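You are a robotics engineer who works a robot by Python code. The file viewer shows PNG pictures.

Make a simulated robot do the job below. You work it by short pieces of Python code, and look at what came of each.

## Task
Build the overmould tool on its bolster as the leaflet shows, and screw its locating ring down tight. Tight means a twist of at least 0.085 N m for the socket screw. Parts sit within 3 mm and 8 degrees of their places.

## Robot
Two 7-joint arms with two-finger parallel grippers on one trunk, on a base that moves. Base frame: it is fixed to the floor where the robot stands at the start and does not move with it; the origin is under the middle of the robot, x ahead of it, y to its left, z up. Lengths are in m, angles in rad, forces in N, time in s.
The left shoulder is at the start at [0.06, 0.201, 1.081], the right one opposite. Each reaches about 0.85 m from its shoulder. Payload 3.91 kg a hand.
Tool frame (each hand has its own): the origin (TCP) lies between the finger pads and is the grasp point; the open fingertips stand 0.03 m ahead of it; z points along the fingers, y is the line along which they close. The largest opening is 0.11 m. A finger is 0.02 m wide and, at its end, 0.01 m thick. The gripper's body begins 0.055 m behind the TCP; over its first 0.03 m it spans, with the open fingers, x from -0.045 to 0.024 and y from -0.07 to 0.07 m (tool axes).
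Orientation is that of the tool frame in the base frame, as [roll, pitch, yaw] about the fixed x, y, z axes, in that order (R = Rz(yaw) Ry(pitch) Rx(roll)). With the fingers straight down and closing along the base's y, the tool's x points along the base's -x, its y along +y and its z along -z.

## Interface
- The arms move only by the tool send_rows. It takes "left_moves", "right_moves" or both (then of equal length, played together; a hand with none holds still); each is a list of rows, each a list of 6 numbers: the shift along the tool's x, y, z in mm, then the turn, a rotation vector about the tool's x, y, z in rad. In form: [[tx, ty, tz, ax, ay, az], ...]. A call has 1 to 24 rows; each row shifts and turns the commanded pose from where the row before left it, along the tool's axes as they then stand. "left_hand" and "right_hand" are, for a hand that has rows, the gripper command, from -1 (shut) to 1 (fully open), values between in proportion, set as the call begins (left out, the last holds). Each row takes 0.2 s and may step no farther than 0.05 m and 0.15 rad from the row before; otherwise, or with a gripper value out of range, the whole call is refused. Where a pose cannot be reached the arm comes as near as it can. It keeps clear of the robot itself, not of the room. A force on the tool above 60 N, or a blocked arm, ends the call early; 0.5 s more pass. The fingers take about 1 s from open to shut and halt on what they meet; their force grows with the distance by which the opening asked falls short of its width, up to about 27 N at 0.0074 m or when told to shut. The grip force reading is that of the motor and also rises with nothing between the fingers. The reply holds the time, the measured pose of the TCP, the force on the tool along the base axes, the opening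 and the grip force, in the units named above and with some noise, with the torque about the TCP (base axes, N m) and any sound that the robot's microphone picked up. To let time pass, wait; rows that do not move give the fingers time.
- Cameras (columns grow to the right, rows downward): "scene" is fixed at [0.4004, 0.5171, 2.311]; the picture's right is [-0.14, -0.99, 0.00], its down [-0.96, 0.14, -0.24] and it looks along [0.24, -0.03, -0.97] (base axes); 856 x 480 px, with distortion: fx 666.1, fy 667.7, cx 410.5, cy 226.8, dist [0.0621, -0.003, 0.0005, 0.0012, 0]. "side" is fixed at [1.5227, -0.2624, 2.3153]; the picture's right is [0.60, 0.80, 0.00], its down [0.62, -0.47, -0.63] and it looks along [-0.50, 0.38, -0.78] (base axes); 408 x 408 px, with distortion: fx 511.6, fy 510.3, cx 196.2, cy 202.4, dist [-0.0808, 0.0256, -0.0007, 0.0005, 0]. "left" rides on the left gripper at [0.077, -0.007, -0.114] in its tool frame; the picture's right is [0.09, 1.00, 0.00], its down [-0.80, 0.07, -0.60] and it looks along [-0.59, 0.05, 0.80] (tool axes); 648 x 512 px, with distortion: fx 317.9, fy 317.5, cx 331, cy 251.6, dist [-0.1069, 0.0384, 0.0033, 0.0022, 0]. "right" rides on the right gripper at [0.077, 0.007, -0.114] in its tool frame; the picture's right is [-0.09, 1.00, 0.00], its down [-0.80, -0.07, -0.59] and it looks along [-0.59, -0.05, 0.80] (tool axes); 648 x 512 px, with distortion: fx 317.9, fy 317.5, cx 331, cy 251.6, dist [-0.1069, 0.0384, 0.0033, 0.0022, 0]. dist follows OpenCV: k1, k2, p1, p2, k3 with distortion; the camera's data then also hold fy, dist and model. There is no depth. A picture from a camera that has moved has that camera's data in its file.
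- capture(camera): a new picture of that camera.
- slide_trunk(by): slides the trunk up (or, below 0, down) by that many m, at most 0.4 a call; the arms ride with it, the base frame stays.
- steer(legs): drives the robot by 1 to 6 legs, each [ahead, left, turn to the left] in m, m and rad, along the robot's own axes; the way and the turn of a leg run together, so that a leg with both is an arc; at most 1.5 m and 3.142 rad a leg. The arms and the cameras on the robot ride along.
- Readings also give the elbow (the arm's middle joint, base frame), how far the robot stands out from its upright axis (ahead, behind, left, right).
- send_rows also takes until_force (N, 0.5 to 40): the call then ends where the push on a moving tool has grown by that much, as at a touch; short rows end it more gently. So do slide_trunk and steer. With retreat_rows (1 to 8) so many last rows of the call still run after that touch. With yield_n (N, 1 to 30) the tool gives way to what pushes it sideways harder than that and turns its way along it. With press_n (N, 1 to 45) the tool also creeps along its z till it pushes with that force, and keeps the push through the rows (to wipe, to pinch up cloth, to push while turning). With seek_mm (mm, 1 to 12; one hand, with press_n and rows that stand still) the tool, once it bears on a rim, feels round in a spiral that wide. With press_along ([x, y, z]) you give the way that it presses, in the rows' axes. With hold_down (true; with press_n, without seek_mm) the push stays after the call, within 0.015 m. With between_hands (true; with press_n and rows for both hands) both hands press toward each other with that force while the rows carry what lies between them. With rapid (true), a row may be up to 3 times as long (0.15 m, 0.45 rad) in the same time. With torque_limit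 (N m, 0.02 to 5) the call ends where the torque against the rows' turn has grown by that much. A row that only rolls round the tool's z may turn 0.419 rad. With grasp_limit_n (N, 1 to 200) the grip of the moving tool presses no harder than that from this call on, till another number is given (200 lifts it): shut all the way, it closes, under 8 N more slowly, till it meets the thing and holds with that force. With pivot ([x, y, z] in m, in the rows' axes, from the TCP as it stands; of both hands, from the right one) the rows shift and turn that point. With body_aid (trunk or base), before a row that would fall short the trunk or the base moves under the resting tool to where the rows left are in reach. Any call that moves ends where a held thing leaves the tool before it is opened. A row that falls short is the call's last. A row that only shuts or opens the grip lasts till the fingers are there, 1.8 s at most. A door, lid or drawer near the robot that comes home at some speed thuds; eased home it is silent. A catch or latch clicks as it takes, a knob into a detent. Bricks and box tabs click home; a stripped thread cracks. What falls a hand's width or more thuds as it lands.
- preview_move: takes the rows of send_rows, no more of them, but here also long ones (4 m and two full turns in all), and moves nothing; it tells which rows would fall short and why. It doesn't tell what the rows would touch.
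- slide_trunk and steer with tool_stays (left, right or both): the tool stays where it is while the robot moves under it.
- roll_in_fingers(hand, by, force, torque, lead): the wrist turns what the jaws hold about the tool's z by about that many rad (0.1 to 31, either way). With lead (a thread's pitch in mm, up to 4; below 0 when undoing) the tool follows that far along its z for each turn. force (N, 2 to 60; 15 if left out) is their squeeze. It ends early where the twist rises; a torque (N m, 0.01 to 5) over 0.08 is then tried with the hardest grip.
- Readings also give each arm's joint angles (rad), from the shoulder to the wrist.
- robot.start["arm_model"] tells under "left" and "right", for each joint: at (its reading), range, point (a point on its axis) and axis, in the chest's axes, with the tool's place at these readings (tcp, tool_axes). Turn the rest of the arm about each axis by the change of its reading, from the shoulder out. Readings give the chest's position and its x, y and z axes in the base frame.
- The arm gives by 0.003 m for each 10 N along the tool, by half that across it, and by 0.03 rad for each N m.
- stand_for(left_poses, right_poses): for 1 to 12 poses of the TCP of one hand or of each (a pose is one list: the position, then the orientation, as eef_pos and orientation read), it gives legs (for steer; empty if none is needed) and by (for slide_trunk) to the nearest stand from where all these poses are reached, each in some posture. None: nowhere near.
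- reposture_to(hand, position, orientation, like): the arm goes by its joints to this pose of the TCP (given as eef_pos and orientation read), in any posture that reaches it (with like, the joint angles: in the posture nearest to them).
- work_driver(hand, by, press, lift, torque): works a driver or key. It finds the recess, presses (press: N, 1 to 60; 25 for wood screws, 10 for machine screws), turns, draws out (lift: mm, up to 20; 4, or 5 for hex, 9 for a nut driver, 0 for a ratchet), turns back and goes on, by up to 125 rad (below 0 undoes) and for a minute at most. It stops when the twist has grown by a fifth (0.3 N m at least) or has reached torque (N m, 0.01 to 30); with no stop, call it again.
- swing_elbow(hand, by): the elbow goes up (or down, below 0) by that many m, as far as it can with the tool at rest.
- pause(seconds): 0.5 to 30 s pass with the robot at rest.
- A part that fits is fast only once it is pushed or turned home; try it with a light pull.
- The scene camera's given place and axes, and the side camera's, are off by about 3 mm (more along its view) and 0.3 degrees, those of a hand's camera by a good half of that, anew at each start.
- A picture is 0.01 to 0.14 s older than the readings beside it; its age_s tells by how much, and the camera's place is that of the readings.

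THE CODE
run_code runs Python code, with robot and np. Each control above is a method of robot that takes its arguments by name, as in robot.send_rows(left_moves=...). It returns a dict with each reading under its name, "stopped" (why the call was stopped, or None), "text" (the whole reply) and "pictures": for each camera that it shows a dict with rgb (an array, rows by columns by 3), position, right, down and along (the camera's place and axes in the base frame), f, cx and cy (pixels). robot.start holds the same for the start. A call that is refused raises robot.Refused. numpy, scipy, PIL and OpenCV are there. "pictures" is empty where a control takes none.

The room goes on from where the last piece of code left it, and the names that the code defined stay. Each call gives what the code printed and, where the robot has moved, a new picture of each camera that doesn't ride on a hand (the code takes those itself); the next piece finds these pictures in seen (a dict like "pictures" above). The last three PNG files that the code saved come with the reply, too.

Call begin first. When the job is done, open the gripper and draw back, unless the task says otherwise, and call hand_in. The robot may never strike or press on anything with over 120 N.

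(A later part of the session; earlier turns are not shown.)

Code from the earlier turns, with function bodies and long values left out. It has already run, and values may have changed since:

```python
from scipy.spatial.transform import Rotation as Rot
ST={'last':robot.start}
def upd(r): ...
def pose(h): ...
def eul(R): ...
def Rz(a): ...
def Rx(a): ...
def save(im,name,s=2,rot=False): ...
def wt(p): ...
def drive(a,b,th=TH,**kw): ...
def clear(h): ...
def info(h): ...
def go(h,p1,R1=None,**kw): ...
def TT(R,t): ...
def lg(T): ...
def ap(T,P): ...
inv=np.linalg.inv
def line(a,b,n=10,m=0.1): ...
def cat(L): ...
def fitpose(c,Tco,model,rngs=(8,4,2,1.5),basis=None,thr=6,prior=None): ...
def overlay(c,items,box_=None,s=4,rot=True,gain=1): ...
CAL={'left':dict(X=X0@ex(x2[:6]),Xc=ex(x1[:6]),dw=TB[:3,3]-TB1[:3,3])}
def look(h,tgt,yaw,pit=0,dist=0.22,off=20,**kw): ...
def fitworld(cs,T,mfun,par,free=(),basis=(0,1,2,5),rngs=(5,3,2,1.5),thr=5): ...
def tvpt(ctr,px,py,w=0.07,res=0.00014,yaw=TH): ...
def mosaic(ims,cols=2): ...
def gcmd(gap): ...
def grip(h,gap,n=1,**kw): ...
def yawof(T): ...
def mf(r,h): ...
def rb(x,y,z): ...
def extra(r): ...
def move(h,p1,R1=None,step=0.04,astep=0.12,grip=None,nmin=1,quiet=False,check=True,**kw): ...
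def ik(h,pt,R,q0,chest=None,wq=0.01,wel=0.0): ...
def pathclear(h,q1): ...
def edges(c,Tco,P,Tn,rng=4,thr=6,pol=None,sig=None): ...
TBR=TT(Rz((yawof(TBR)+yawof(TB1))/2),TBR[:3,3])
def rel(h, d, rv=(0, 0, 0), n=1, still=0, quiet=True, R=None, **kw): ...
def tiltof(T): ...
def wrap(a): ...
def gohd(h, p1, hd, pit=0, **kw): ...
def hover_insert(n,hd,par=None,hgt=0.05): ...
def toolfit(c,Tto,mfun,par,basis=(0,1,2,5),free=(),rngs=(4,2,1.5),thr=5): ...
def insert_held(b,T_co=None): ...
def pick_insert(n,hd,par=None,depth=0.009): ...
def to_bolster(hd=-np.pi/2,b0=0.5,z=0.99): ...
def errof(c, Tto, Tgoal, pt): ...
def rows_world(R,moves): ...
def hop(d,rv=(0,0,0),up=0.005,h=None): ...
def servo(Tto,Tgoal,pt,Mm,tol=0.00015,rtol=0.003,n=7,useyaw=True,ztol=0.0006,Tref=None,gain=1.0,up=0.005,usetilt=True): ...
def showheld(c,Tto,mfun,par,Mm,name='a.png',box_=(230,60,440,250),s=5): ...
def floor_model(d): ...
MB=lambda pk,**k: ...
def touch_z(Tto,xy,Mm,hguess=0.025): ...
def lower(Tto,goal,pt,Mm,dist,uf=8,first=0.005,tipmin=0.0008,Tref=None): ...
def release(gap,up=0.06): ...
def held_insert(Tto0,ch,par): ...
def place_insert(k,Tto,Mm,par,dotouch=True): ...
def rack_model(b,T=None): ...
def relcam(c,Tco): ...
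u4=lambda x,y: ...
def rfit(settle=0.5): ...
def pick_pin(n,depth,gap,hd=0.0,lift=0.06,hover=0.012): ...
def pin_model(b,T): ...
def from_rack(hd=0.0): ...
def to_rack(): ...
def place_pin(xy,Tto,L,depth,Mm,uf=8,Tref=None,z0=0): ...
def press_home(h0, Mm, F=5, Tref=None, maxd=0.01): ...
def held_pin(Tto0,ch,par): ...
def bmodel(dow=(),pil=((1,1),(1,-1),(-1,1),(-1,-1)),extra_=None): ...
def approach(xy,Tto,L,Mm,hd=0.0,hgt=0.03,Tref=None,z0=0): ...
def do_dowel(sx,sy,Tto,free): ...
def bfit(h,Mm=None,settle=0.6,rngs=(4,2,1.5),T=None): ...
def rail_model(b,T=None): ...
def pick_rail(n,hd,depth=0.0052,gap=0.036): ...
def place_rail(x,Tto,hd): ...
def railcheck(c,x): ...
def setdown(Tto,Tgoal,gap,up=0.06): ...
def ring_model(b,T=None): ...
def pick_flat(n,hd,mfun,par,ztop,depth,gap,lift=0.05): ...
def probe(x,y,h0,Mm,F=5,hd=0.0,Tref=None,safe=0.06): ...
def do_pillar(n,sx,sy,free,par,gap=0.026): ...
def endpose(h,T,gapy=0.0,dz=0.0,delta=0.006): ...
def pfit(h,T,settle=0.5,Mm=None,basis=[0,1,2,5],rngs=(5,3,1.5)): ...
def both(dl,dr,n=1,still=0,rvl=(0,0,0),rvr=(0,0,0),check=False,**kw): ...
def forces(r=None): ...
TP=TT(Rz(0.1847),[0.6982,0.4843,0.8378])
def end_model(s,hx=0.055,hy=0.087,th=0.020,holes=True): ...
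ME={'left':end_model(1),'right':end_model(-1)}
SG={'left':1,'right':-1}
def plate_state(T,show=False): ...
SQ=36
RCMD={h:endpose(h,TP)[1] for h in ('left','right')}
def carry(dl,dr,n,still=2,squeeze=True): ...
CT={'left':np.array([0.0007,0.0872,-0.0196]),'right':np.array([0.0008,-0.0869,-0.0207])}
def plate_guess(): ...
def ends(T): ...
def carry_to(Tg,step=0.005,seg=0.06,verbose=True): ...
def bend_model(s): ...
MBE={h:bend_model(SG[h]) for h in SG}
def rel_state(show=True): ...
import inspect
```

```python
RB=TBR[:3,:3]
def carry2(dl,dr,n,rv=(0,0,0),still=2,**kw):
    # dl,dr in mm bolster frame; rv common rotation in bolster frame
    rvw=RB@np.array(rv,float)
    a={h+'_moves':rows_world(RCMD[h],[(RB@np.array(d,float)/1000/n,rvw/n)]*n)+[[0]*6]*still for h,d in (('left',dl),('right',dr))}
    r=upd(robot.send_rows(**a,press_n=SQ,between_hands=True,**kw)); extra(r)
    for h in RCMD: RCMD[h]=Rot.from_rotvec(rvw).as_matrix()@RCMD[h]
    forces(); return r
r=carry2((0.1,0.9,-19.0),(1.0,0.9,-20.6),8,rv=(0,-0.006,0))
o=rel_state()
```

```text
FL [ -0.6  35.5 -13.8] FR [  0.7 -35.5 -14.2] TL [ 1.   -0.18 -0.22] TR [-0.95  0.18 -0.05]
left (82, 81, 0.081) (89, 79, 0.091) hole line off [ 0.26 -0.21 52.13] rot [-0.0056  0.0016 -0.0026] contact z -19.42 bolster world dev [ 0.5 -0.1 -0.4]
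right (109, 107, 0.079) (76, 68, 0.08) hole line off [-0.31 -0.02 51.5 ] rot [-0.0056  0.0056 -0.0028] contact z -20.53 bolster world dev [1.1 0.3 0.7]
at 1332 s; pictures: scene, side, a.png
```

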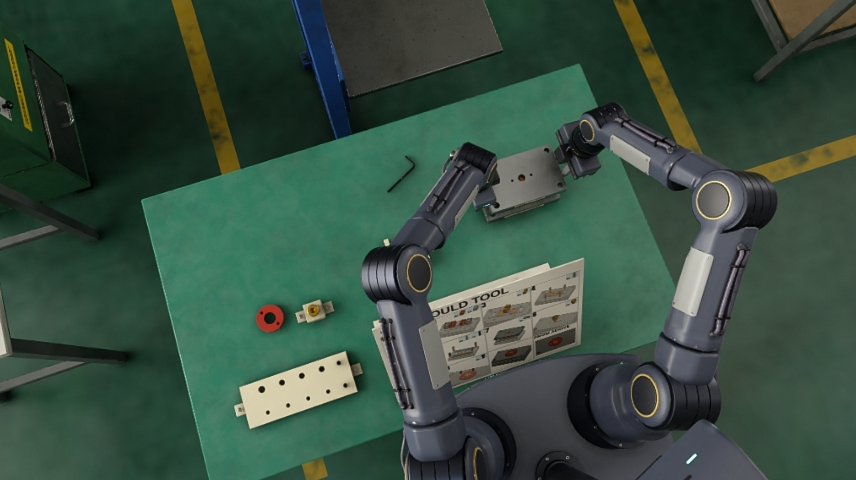

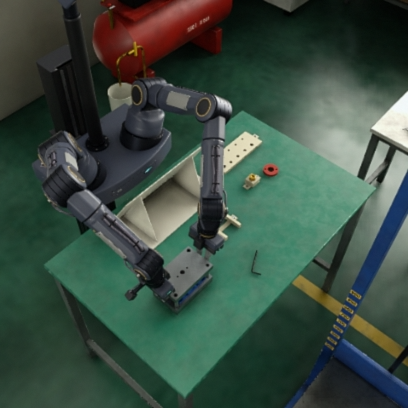

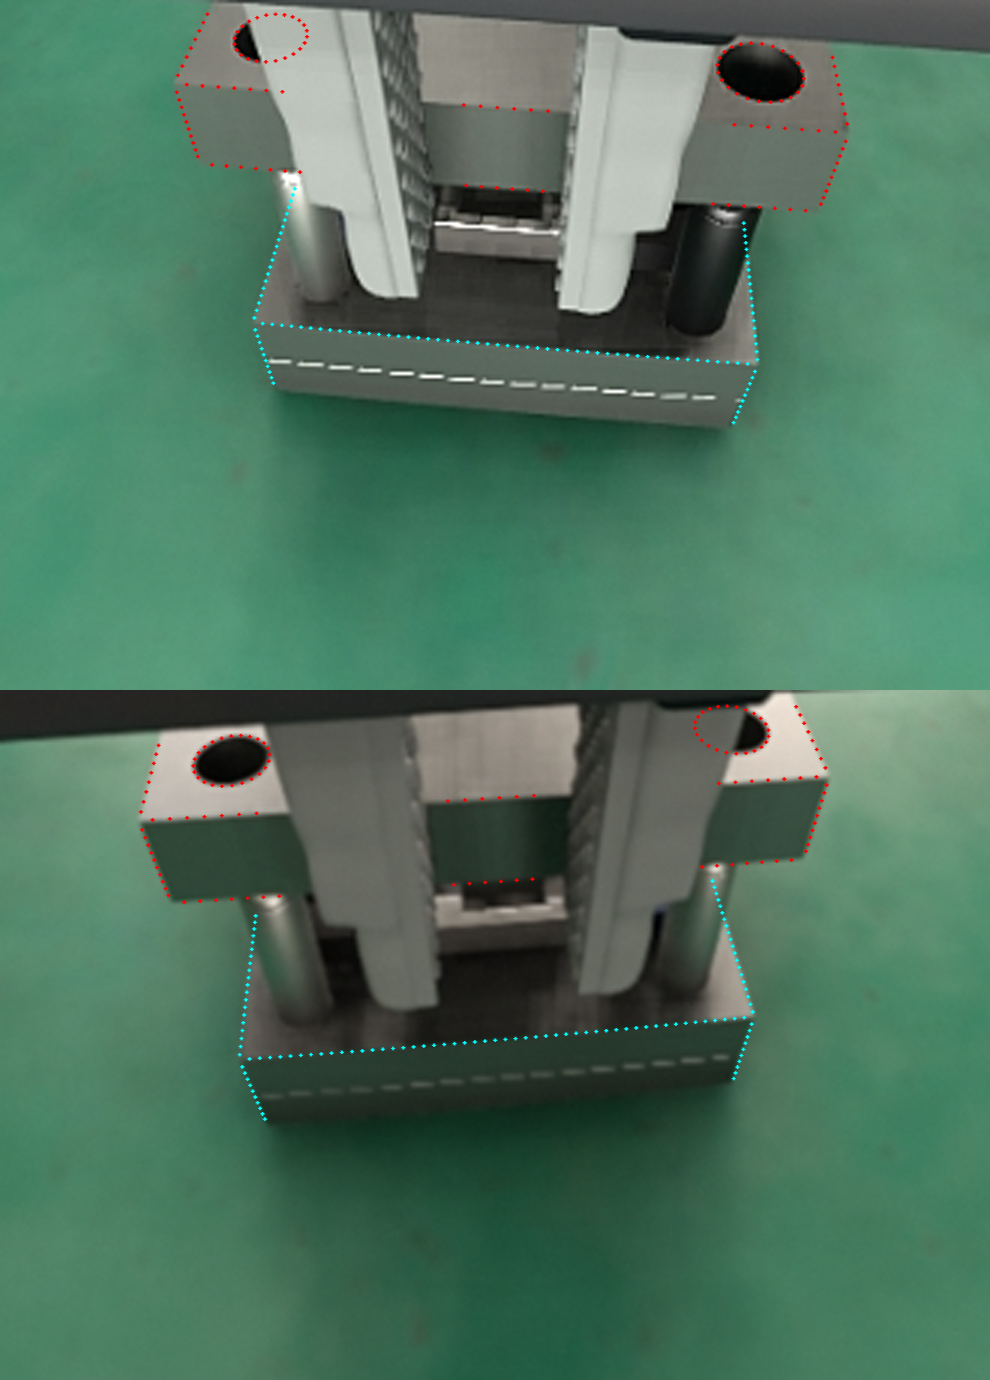

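```python
r=carry2((-0.2,0.1,-8.1),(0.25,0.1,-7.5),6,rv=(0,-0.002,0))
o=rel_state()
```

```text
FL [ -0.8  36.2 -13.9] FR [  1.3 -35.5 -13.4] TL [ 1.   -0.08 -0.24] TR [-1.    0.03  0.09]
left (85, 84, 0.066) (92, 81, 0.109) hole line off [ 0.61  0.16 44.16] rot [-0.0114  0.0061 -0.0058] contact z -19.47 bolster world dev [ 0.8  0.2 -1.3]
right (109, 106, 0.07) (83, 70, 0.079) hole line off [ 0.03  0.25 44.64] rot [-0.0114  0.0046 -0.0061] contact z -20.5 bolster world dev [0.6 0.6 0.5]
at 1334 s; pictures: scene, side, a.png
```

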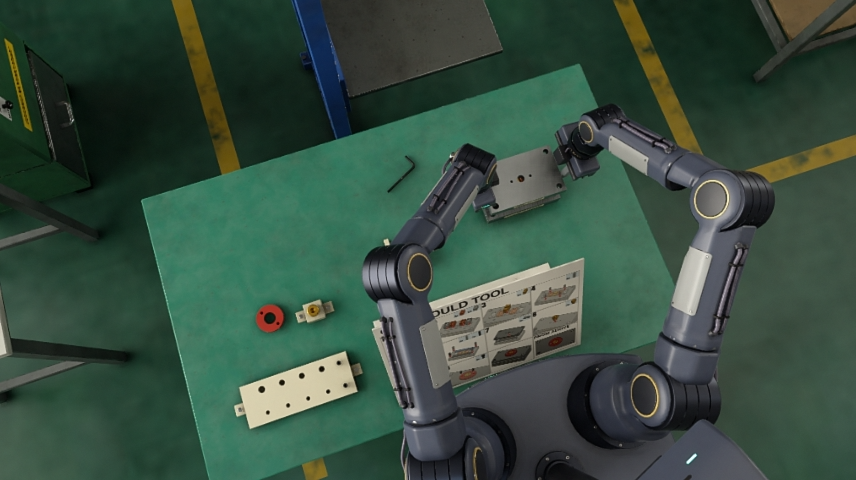

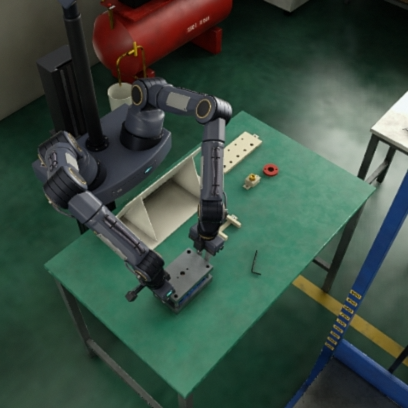

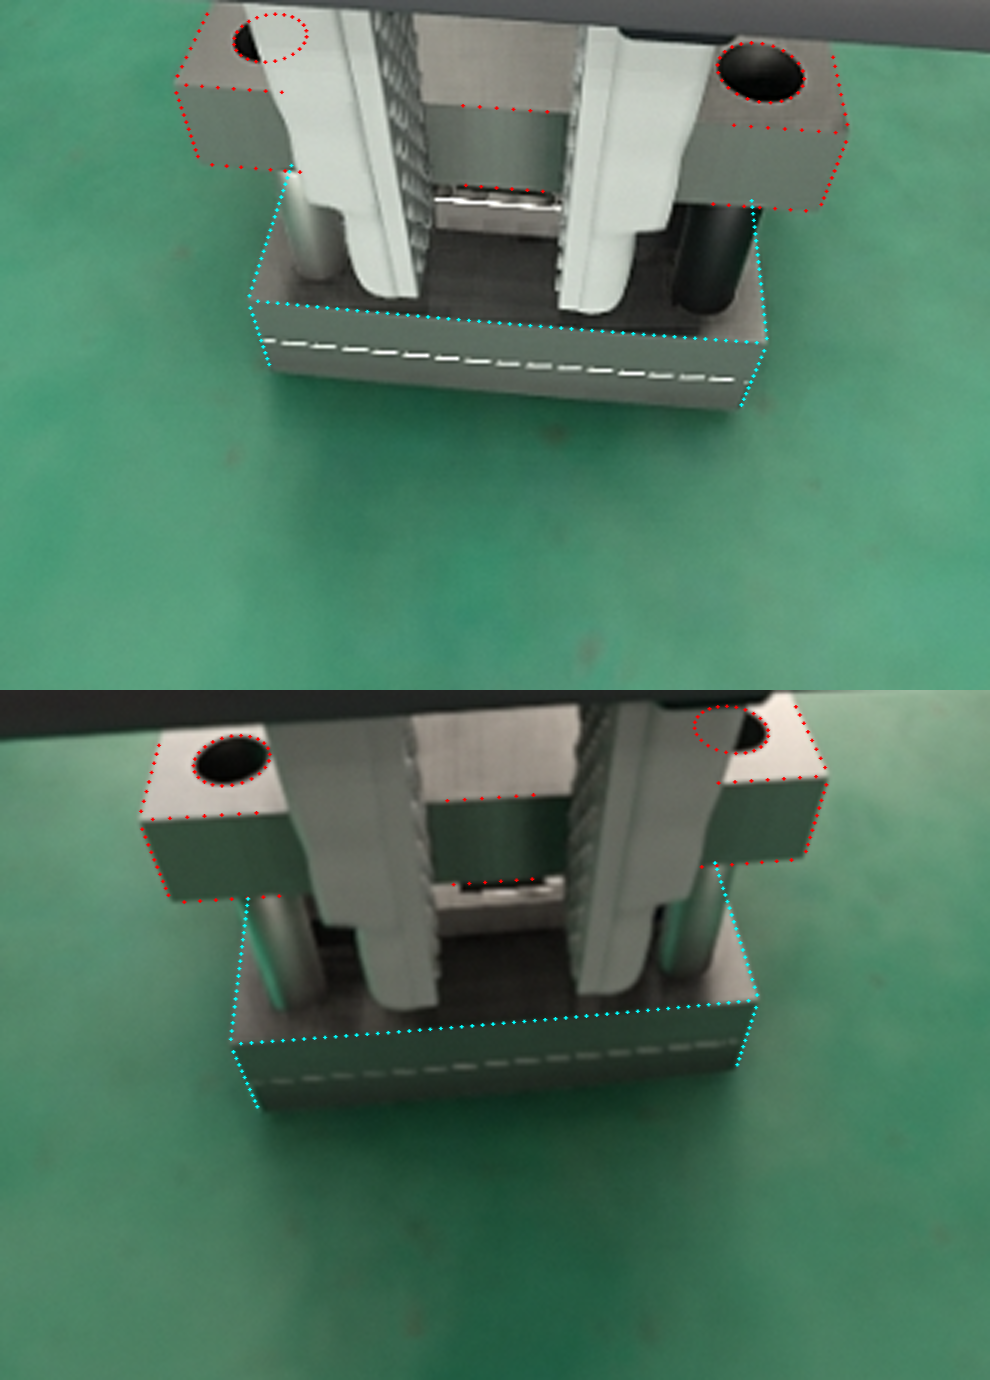

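```python
r=carry2((-0.55,-0.15,-1.5),(0.0,-0.15,-1.9),3,rv=(0,-0.002,0))
o=rel_state(False)
r=carry2((-0.4*o['left'][0]*1000,0,-3),(-0.4*o['right'][0]*1000,0,-3),6)
o=rel_state()
```

```text
FL [ -0.2  36.5 -14.3] FR [  0.7 -36.2 -13.9] TL [ 0.98 -0.04 -0.21] TR [-0.97  0.03  0.09]
left (71, 71, 0.06) (87, 76, 0.11) hole line off [ 0.37  0.5  42.23] rot [0.0042 0.0015 0.0011] contact z -19.45 bolster world dev [ 0.6  0.2 -0.4]
right (109, 105, 0.062) (79, 73, 0.066) hole line off [ 0.05  0.58 42.21] rot [ 0.0042  0.0035 -0.0023] contact z -20.44 bolster world dev [ 0.2 -0.1 -0.2]
FL [ -0.7  36.1 -13.4] FR [  0.5 -36.  -14. ] TL [ 0.98 -0.05 -0.18] TR [-0.97  0.04  0.09]
left (75, 75, 0.063) (91, 83, 0.107) hole line off [ 0.1   0.25 39.65] rot [-0.0015  0.0004  0.0003] contact z -19.39 bolster world dev [ 0.9 -0.1  0. ]
right (109, 104, 0.052) (78, 67, 0.097) hole line off [-0.09  0.31 39.52] rot [-0.0015  0.0045 -0.0022] contact z -20.48 bolster world dev [-0.  -0.1  1. ]
at 1338 s; pictures: scene, side, a.png
```

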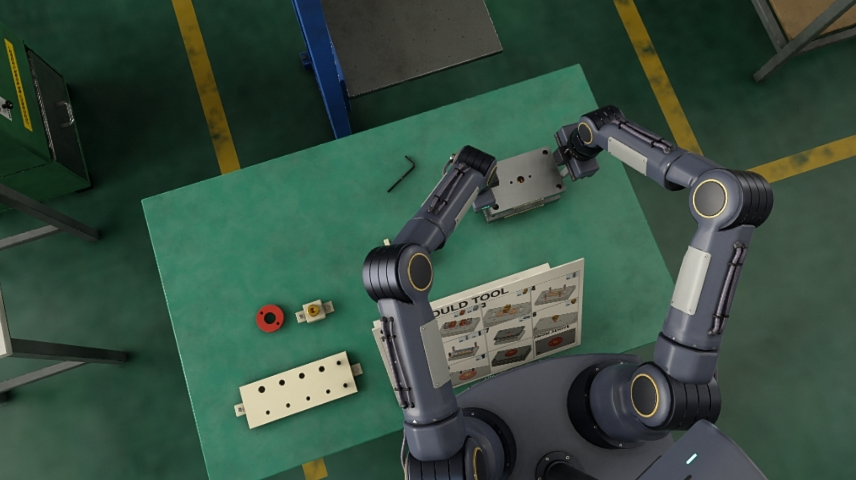

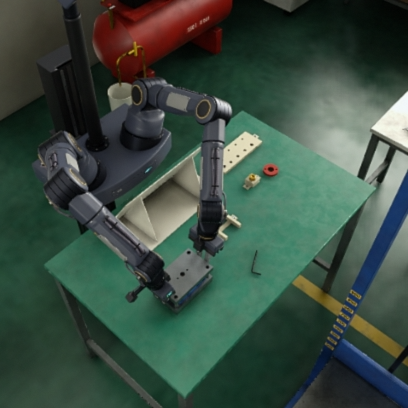

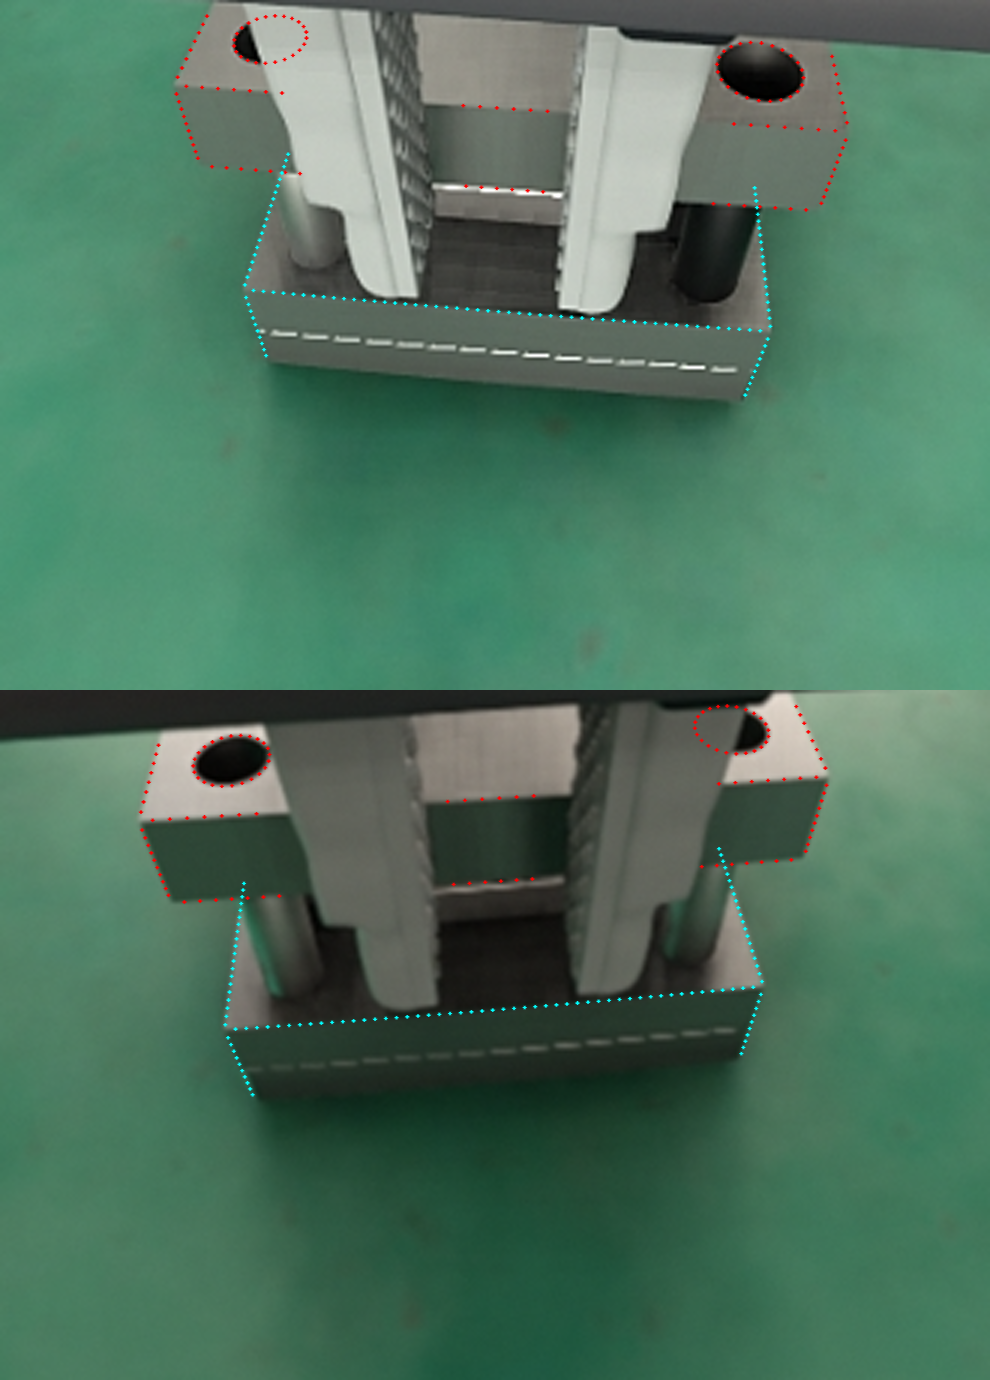

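```python
for i in range(5):
    dz=(o['left'][2]-o['right'][2])*1000
    r=carry2((0,-0.1 if i==0 else 0,-5-0.3*dz),(0,-0.1 if i==0 else 0,-5+0.3*dz),8)
    o=rel_state(i==4)
    fl,fr=mf(r,'left'),mf(r,'right')
    if r['stopped'] or abs(fl[2]+fr[2]+27.8)>5: print('load changed'); o=rel_state(); break
```

```text
FL [ -0.2  36.1 -14. ] FR [  0.6 -36.3 -14.4] TL [ 0.99 -0.08 -0.22] TR [-0.98  0.04  0.07]
left (74, 73, 0.07) (77, 67, 0.086) hole line off [ 0.01  0.13 34.41] rot [0.0008 0.0024 0.0007] contact z -19.46 bolster world dev [-0.1 -0.7  0.2]
right (102, 99, 0.057) (80, 71, 0.067) hole line off [-0.36  0.19 34.46] rot [ 0.0008  0.0037 -0.0027] contact z -20.45 bolster world dev [-0.3  0.2  0.1]
FL [ -0.3  36.1 -14.1] FR [  0.3 -35.6 -14. ] TL [ 1.   -0.05 -0.17] TR [-0.94  0.02  0.1 ]
left (75, 70, 0.074) (72, 67, 0.08) hole line off [-0.02 -0.27 29.89] rot [-0.0063  0.0029 -0.0005] contact z -19.35 bolster world dev [ 0.4 -0.5 -1.1]
right (105, 102, 0.076) (65, 60, 0.071) hole line off [-0.21 -0.22 29.78] rot [-0.0063  0.0043 -0.0011] contact z -20.5 bolster world dev [0.1 0.6 0.6]
FL [ -0.4  35.5 -13.6] FR [  0.7 -35.6 -14. ] TL [ 1.01 -0.09 -0.2 ] TR [-1.01  0.07  0.1 ]
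left (75, 74, 0.066) (68, 62, 0.106) hole line off [-0.03  0.57 25.11] rot [ 0.0058  0.0032 -0.0012] contact z -19.49 bolster world dev [ 0.7 -0.6  0.5]
right (105, 102, 0.072) (53, 48, 0.062) hole line off [-0.45  0.6  25.06] rot [ 0.0059  0.0032 -0.0039] contact z -20.43 bolster world dev [0.5 0.4 0.4]
FL [ -1.1  36.3 -14. ] FR [  0.3 -36.3 -14.2] TL [ 1.02 -0.04 -0.18] TR [-0.95  0.02  0.06]
left (76, 72, 0.099) (66, 60, 0.091) hole line off [ 0.21  0.15 20.46] rot [ 0.0093  0.006  -0.0016] contact z -19.55 bolster world dev [ 0.3 -0.7  0.5]
right (92, 90, 0.082) (51, 51, 0.059) hole line off [-0.1   0.21 20.01] rot [ 0.0093  0.0045 -0.0023] contact z -20.47 bolster world dev [-0.3 -0.3  0.2]
FL [ -0.5  36.8 -14.1] FR [  0.4 -36.4 -13.8] TL [ 1.01 -0.05 -0.16] TR [-1.05  0.01  0.08]
left (69, 63, 0.106) (68, 61, 0.118) hole line off [ 0.16  0.19 15.58] rot [-0.0026  0.0054 -0.0042] contact z -19.43 bolster world dev [-0.  -1.  -0.5]
right (89, 83, 0.071) (59, 58, 0.072) hole line off [-0.19  0.19 15.05] rot [-0.0026  0.0036 -0.0043] contact z -20.5 bolster world dev [-0.  -0.7  0.4]
at 1352 s; pictures: scene, side, a.png
```

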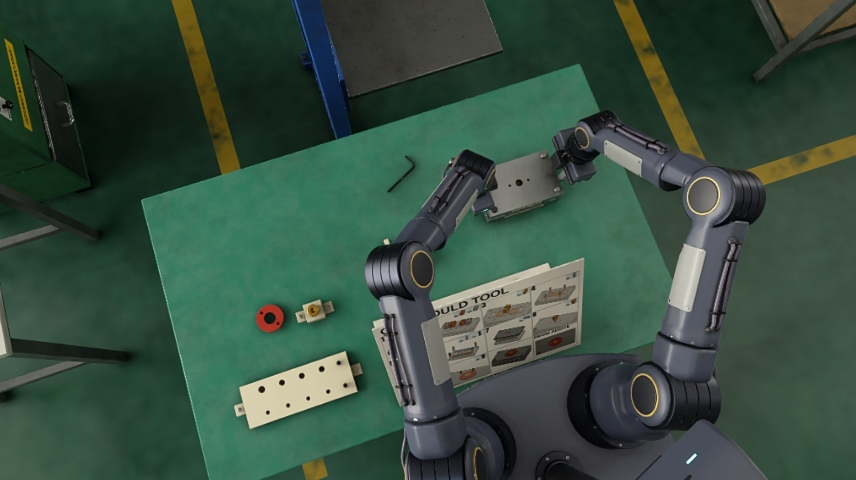

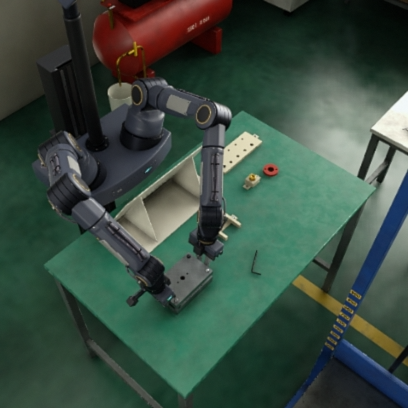

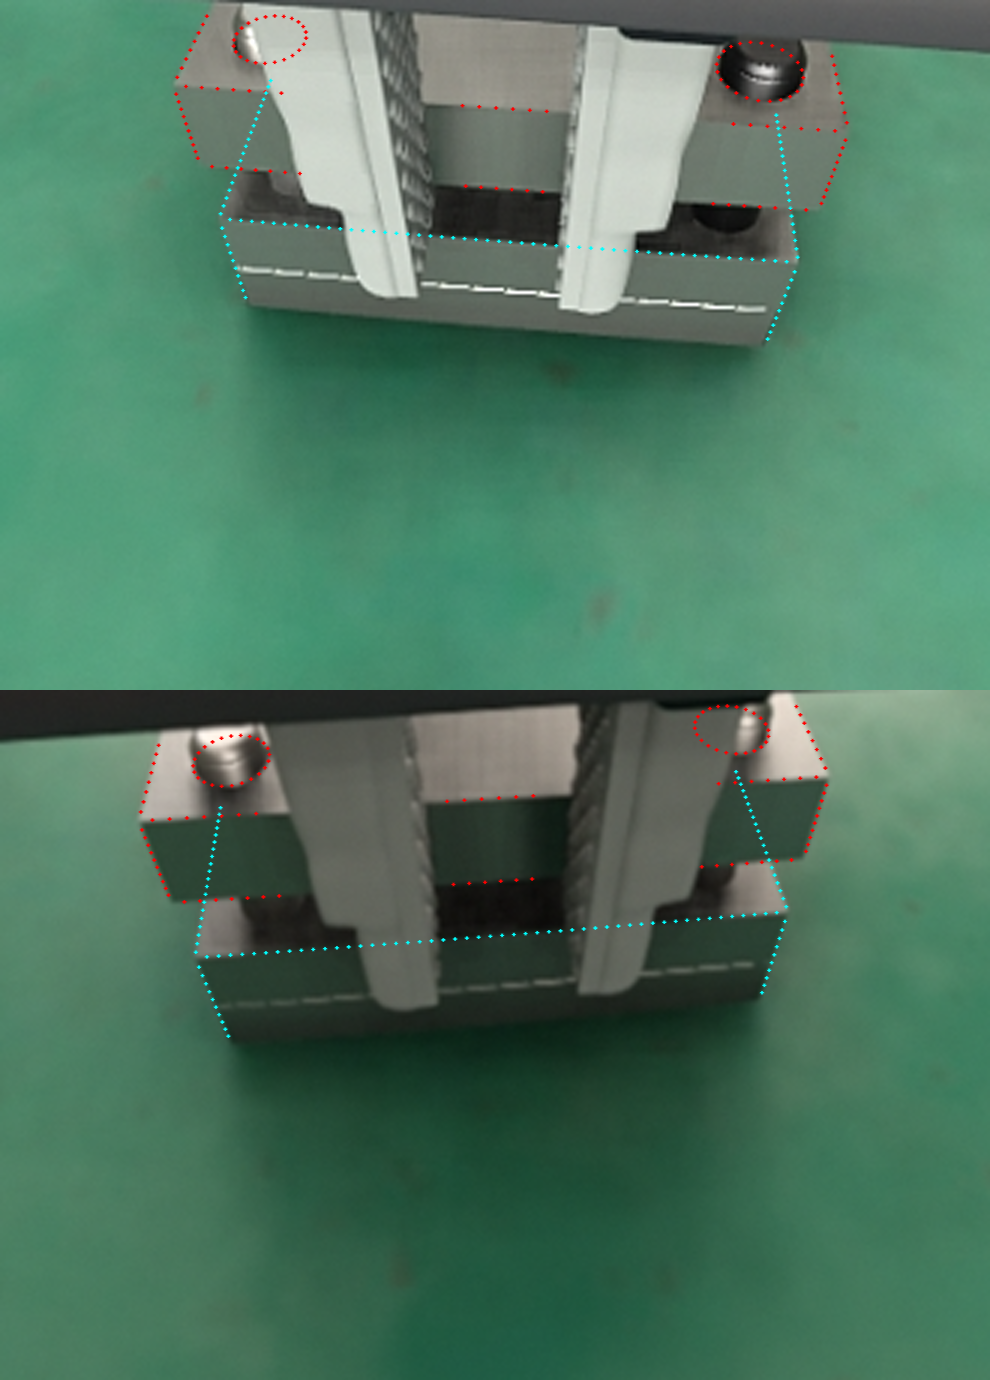

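```python
r=carry2((0,0,-4.3),(0,0,-3.9),8); o=rel_state(False)
for i in range(5):
    r=carry2((0,0,-1.5),(0,0,-1.5),4,still=3)
    o=rel_state(False)
    fl,fr=mf(r,'left'),mf(r,'right')
    if r['stopped'] or fl[2]+fr[2]>-6: break
o=rel_state()
```

```text
FL [ -0.5  35.8 -14.1] FR [  0.6 -35.7 -14.2] TL [ 1.   -0.06 -0.15] TR [-0.97  0.04  0.14]
left (73, 67, 0.099) (68, 59, 0.102) hole line off [-0.02  0.3  11.49] rot [ 0.0018  0.0065 -0.0004] contact z -19.46 bolster world dev [ 0.3 -0.4 -0.3]
right (92, 83, 0.065) (57, 54, 0.079) hole line off [-0.02  0.35 11.33] rot [ 0.0018  0.0025 -0.0023] contact z -20.48 bolster world dev [-0.3 -0.1  0.4]
FL [ -0.6  36.3 -13.2] FR [ -0.4 -35.9 -12.2] TL [ 0.96 -0.13 -0.12] TR [-0.95 -0.03  0.08]
left (64, 56, 0.134) (65, 50, 0.121) hole line off [ 0.33 -0.09 10.28] rot [-0.0133  0.0047 -0.0022] contact z -19.4 bolster world dev [ 0.1 -0.6 -0.6]
right (92, 83, 0.168) (63, 52, 0.089) hole line off [ 0.11 -0.12  9.99] rot [-0.0133 -0.0008 -0.0052] contact z -20.51 bolster world dev [-0.2 -0.4  0.1]
FL [  0.2  36.2 -10.9] FR [ -0.6 -35.6  -9.8] TL [ 0.96 -0.16 -0.15] TR [-0.89 -0.15  0.13]
left (68, 62, 0.124) (70, 53, 0.134) hole line off [ 0.2  -0.02 10.28] rot [-0.0132  0.0029 -0.0022] contact z -19.43 bolster world dev [ 0.6 -1.3 -0.4]
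right (92, 80, 0.145) (63, 50, 0.118) hole line off [ 0.19 -0.23  9.9 ] rot [-0.0132 -0.0027 -0.0019] contact z -20.52 bolster world dev [0.5 0.4 1.6]
FL [-2.2 36.4 -6.1] FR [ -0.9 -35.5  -5.8] TL [ 0.86 -0.27 -0.12] TR [-0.87 -0.02  0.12]
left (71, 63, 0.125) (68, 50, 0.14) hole line off [ 0.24 -0.04 10.29] rot [-0.0137  0.0039 -0.0029] contact z -19.44 bolster world dev [-0.1 -0.2 -0.8]
right (91, 84, 0.165) (64, 58, 0.074) hole line off [ 0.22 -0.18  9.86] rot [-0.0137 -0.0019 -0.0025] contact z -20.53 bolster world dev [0.4 0.3 1.7]
FL [-0.9 36.1 -3.4] FR [ -1.7 -35.5  -3.5] TL [ 0.84 -0.09 -0.16] TR [-0.8  -0.    0.11]
left (74, 64, 0.138) (69, 54, 0.128) hole line off [ 0.26 -0.12 10.21] rot [-0.0136  0.0009 -0.0006] contact z -19.39 bolster world dev [-0.  -0.1 -0.7]
right (90, 82, 0.152) (66, 58, 0.075) hole line off [ 0.24 -0.17  9.86] rot [-0.0136 -0.0025 -0.0022] contact z -20.54 bolster world dev [0.5 0.3 1.7]
FL [-1.9 36.2 -0.8] FR [ -2.6 -36.1   1. ] TL [ 0.83 -0.04 -0.16] TR [-0.77  0.05  0.14]
left (70, 64, 0.141) (63, 50, 0.126) hole line off [ 0.29 -0.18 10.12] rot [-0.013   0.0013 -0.0005] contact z -19.4 bolster world dev [ 0.5 -0.1 -0.3]
right (90, 82, 0.131) (63, 53, 0.093) hole line off [ 0.23 -0.2   9.89] rot [-0.013  -0.0036 -0.0029] contact z -20.5 bolster world dev [-0.3  0.6  0.9]
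left (68, 61, 0.135) (62, 49, 0.132) hole line off [ 0.27 -0.17 10.14] rot [-0.013   0.0017 -0.0014] contact z -19.39 bolster world dev [ 0.5 -0.2 -0.3]
right (89, 84, 0.129) (63, 57, 0.069) hole line off [ 0.25 -0.15  9.84] rot [-0.013  -0.0028 -0.0025] contact z -20.52 bolster world dev [-0.3  0.6  1. ]
at 1366 s; pictures: scene, side, a.png
```

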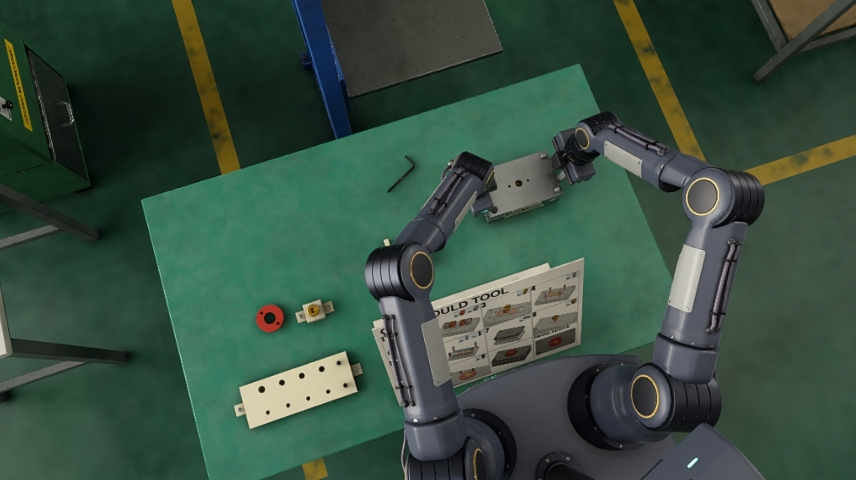

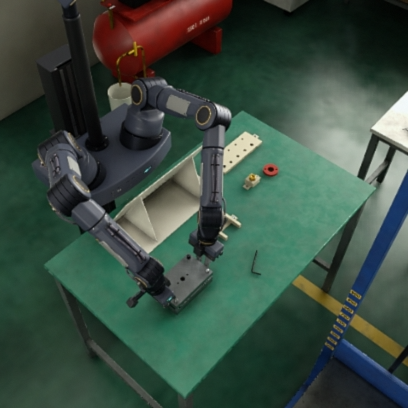

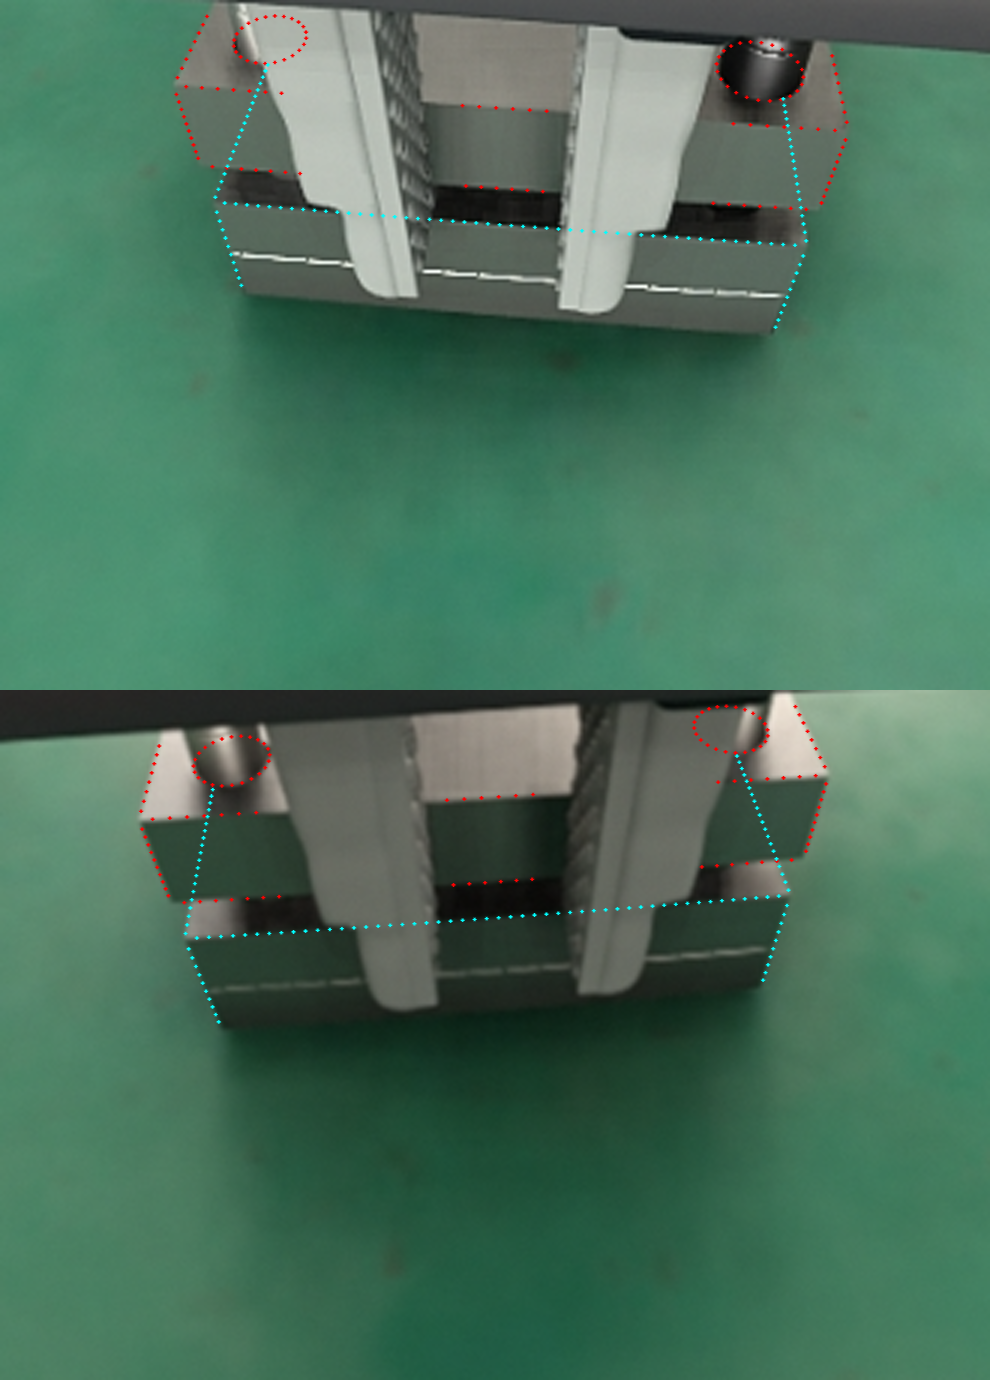

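```python
r=carry(RB@[0,0.005,0],RB@[0,-0.005,0],5,squeeze=False); forces()
r=carry(RB@[0,0.015,0],RB@[0,-0.015,0],6,squeeze=False); forces()
print(pose('left')[0],pose('right')[0])
```

```text
FL [-0.9 28.2 -1.8] FR [ -1.5 -27.3   0.6] TL [ 0.64  0.02 -0.09] TR [-0.56  0.04  0.11]
FL [-0.1 -0.1 -0.3] FR [-0.3 -2.4 -1.2] TL [ 0.01  0.01 -0.02] TR [-0.06  0.01  0.03]
[0.7938 0.3174 0.8661] [0.8325 0.117  0.8619]
at 1370 s; pictures: scene, side
```

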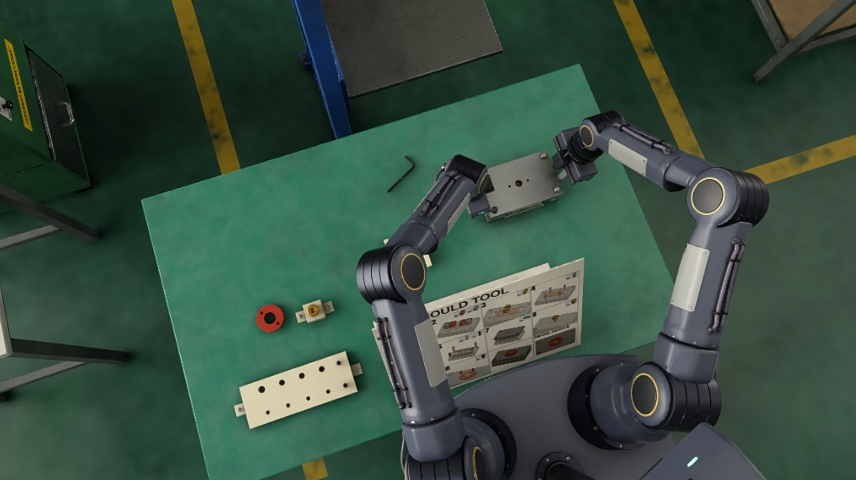

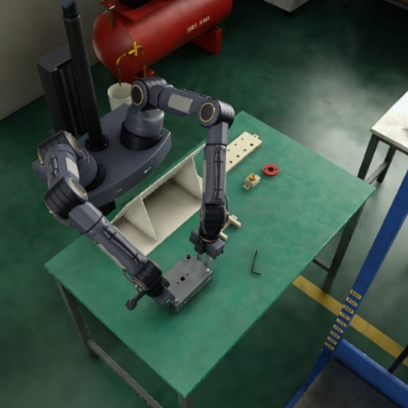

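```python
r=carry(RB@[0,0.010,0],RB@[0,-0.015,0],5,squeeze=False); forces()
r=both([0,0,0.10],[0,0,0.10],6,1,check=True); forces()
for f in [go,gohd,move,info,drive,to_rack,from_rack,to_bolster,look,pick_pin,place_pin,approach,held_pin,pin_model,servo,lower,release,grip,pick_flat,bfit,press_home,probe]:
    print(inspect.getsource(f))
```

```text
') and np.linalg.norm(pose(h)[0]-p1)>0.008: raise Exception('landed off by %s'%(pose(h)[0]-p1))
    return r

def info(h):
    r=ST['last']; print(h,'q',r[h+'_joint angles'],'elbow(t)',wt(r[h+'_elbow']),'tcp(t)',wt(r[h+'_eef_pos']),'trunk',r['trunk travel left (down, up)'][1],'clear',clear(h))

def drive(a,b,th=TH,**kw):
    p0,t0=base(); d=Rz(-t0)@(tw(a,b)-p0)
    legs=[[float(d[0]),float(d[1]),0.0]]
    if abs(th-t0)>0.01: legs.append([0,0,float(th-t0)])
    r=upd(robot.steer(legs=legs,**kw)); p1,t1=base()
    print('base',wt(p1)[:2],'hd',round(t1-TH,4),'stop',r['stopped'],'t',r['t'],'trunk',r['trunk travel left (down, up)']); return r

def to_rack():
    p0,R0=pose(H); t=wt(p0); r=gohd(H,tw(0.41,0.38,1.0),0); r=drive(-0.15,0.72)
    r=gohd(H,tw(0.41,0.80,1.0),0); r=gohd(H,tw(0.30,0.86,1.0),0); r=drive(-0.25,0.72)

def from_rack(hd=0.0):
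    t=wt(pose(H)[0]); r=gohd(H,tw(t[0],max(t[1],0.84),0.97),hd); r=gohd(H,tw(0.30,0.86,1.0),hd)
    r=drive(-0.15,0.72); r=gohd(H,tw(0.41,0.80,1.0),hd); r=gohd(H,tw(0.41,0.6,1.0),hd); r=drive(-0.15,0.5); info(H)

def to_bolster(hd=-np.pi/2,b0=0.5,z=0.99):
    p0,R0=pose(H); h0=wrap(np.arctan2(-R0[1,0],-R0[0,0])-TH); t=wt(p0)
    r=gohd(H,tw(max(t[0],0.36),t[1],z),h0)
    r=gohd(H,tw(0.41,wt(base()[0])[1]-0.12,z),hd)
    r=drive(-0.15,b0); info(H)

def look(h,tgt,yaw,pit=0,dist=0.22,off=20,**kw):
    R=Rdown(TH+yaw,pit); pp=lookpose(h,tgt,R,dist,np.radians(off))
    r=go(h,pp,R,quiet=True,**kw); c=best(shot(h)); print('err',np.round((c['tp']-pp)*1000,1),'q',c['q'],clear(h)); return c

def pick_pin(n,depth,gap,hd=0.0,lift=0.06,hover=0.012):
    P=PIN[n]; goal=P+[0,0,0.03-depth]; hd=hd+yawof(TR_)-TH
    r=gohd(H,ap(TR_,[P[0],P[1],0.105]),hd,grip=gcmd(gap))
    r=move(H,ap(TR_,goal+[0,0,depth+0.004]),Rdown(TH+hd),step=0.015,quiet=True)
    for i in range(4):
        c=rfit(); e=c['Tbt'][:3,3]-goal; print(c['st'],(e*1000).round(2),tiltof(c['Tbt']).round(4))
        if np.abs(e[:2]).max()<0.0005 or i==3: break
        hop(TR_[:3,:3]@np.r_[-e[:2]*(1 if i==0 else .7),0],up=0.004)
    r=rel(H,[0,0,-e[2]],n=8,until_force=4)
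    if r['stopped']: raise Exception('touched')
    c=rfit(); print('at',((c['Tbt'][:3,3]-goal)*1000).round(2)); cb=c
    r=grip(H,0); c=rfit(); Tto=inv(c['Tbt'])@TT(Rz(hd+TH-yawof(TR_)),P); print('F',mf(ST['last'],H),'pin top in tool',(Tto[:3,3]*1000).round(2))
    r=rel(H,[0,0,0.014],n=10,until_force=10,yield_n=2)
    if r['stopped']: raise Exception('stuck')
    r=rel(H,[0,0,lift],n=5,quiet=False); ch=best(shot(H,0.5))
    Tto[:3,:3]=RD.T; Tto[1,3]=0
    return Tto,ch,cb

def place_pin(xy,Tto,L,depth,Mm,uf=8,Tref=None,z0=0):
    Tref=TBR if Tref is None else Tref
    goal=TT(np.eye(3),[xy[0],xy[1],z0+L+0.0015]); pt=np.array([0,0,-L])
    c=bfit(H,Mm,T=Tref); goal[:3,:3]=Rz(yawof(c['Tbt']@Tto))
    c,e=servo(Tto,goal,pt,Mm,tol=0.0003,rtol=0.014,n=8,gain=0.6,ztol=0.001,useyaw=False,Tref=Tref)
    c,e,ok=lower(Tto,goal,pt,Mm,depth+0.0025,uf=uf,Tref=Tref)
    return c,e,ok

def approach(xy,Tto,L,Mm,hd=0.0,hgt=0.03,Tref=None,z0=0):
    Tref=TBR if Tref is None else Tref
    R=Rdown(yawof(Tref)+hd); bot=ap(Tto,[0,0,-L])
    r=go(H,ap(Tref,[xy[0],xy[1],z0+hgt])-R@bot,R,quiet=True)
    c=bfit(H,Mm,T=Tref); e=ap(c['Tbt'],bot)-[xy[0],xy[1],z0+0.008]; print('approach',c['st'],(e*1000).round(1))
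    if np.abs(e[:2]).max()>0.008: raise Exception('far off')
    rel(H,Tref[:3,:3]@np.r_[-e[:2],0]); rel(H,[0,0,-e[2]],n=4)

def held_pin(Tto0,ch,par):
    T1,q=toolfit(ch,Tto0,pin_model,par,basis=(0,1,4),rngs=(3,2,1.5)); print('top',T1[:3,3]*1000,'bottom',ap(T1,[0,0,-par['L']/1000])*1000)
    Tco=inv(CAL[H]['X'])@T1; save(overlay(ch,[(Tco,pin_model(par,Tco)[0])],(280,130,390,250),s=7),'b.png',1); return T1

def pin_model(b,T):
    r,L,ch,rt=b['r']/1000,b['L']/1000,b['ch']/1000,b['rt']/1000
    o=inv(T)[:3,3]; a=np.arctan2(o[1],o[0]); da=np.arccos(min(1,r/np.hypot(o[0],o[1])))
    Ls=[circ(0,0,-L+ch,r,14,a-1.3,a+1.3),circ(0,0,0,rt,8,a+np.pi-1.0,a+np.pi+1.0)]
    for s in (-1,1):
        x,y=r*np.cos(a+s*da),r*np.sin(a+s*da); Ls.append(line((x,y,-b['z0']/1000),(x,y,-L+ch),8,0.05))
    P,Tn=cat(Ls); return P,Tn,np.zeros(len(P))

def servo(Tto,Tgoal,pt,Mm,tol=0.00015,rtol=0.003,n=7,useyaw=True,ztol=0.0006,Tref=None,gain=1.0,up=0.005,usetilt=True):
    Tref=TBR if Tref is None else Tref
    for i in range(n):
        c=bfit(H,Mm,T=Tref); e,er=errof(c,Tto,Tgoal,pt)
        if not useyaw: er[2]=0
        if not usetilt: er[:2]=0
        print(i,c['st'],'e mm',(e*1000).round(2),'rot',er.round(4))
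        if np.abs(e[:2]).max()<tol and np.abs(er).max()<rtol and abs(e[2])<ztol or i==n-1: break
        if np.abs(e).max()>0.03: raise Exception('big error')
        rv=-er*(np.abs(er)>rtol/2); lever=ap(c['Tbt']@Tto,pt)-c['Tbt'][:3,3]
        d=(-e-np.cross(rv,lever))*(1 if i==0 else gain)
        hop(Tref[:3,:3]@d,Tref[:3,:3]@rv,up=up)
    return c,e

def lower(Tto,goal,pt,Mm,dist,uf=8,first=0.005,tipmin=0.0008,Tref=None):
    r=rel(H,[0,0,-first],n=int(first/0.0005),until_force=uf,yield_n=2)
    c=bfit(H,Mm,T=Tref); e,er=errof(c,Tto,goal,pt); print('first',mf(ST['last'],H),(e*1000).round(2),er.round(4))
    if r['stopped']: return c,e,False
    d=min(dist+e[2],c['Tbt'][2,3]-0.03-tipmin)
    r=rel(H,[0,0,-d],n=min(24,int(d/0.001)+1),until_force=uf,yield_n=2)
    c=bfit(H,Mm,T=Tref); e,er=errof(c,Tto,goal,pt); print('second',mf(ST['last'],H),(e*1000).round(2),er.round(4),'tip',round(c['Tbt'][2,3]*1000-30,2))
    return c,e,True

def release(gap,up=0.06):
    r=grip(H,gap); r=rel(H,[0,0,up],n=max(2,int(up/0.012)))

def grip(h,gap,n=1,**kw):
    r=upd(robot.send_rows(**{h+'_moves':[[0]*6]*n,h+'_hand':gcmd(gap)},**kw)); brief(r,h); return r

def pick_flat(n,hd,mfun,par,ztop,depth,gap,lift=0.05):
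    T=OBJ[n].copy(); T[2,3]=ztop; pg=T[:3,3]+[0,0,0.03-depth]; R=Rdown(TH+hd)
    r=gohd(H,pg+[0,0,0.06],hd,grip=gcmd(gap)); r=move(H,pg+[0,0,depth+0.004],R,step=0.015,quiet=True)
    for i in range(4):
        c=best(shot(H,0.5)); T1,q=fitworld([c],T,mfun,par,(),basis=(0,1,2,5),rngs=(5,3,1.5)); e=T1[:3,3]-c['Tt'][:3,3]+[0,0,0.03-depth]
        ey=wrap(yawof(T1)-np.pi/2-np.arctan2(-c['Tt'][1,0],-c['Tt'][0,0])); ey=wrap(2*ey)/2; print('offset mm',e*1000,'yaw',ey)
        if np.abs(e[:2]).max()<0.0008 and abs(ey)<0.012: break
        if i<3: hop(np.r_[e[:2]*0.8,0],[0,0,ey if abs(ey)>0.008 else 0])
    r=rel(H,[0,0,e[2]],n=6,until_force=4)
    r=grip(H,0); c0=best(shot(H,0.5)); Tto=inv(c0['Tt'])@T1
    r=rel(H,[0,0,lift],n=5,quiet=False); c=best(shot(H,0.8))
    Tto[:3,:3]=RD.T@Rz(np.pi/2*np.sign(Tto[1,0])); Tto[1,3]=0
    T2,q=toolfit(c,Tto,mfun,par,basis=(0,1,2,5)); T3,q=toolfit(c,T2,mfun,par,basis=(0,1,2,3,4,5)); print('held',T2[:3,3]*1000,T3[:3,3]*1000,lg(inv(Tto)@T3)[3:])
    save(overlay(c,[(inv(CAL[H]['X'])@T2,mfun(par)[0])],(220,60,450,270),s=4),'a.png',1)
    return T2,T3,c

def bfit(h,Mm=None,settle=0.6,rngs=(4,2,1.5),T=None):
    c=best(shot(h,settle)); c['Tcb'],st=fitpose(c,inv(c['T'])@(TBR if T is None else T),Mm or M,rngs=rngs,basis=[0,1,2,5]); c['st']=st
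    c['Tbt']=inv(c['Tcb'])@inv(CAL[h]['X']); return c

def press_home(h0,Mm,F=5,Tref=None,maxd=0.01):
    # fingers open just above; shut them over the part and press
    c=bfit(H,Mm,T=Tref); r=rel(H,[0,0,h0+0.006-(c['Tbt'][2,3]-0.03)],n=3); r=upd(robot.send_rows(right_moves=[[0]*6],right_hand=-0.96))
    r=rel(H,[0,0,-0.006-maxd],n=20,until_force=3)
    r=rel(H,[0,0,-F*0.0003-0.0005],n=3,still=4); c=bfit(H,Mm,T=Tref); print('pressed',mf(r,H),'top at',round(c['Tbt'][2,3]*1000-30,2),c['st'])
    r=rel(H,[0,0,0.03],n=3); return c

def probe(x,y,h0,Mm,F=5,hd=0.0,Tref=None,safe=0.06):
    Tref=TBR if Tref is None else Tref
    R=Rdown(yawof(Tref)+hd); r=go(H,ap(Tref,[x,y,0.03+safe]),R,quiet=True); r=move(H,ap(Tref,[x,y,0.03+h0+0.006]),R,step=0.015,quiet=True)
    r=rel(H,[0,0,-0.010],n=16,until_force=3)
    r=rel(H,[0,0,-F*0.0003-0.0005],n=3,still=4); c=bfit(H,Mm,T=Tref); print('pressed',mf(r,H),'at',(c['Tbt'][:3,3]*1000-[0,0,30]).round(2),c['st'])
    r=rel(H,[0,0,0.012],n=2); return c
at 1374 s; pictures: scene, side
```

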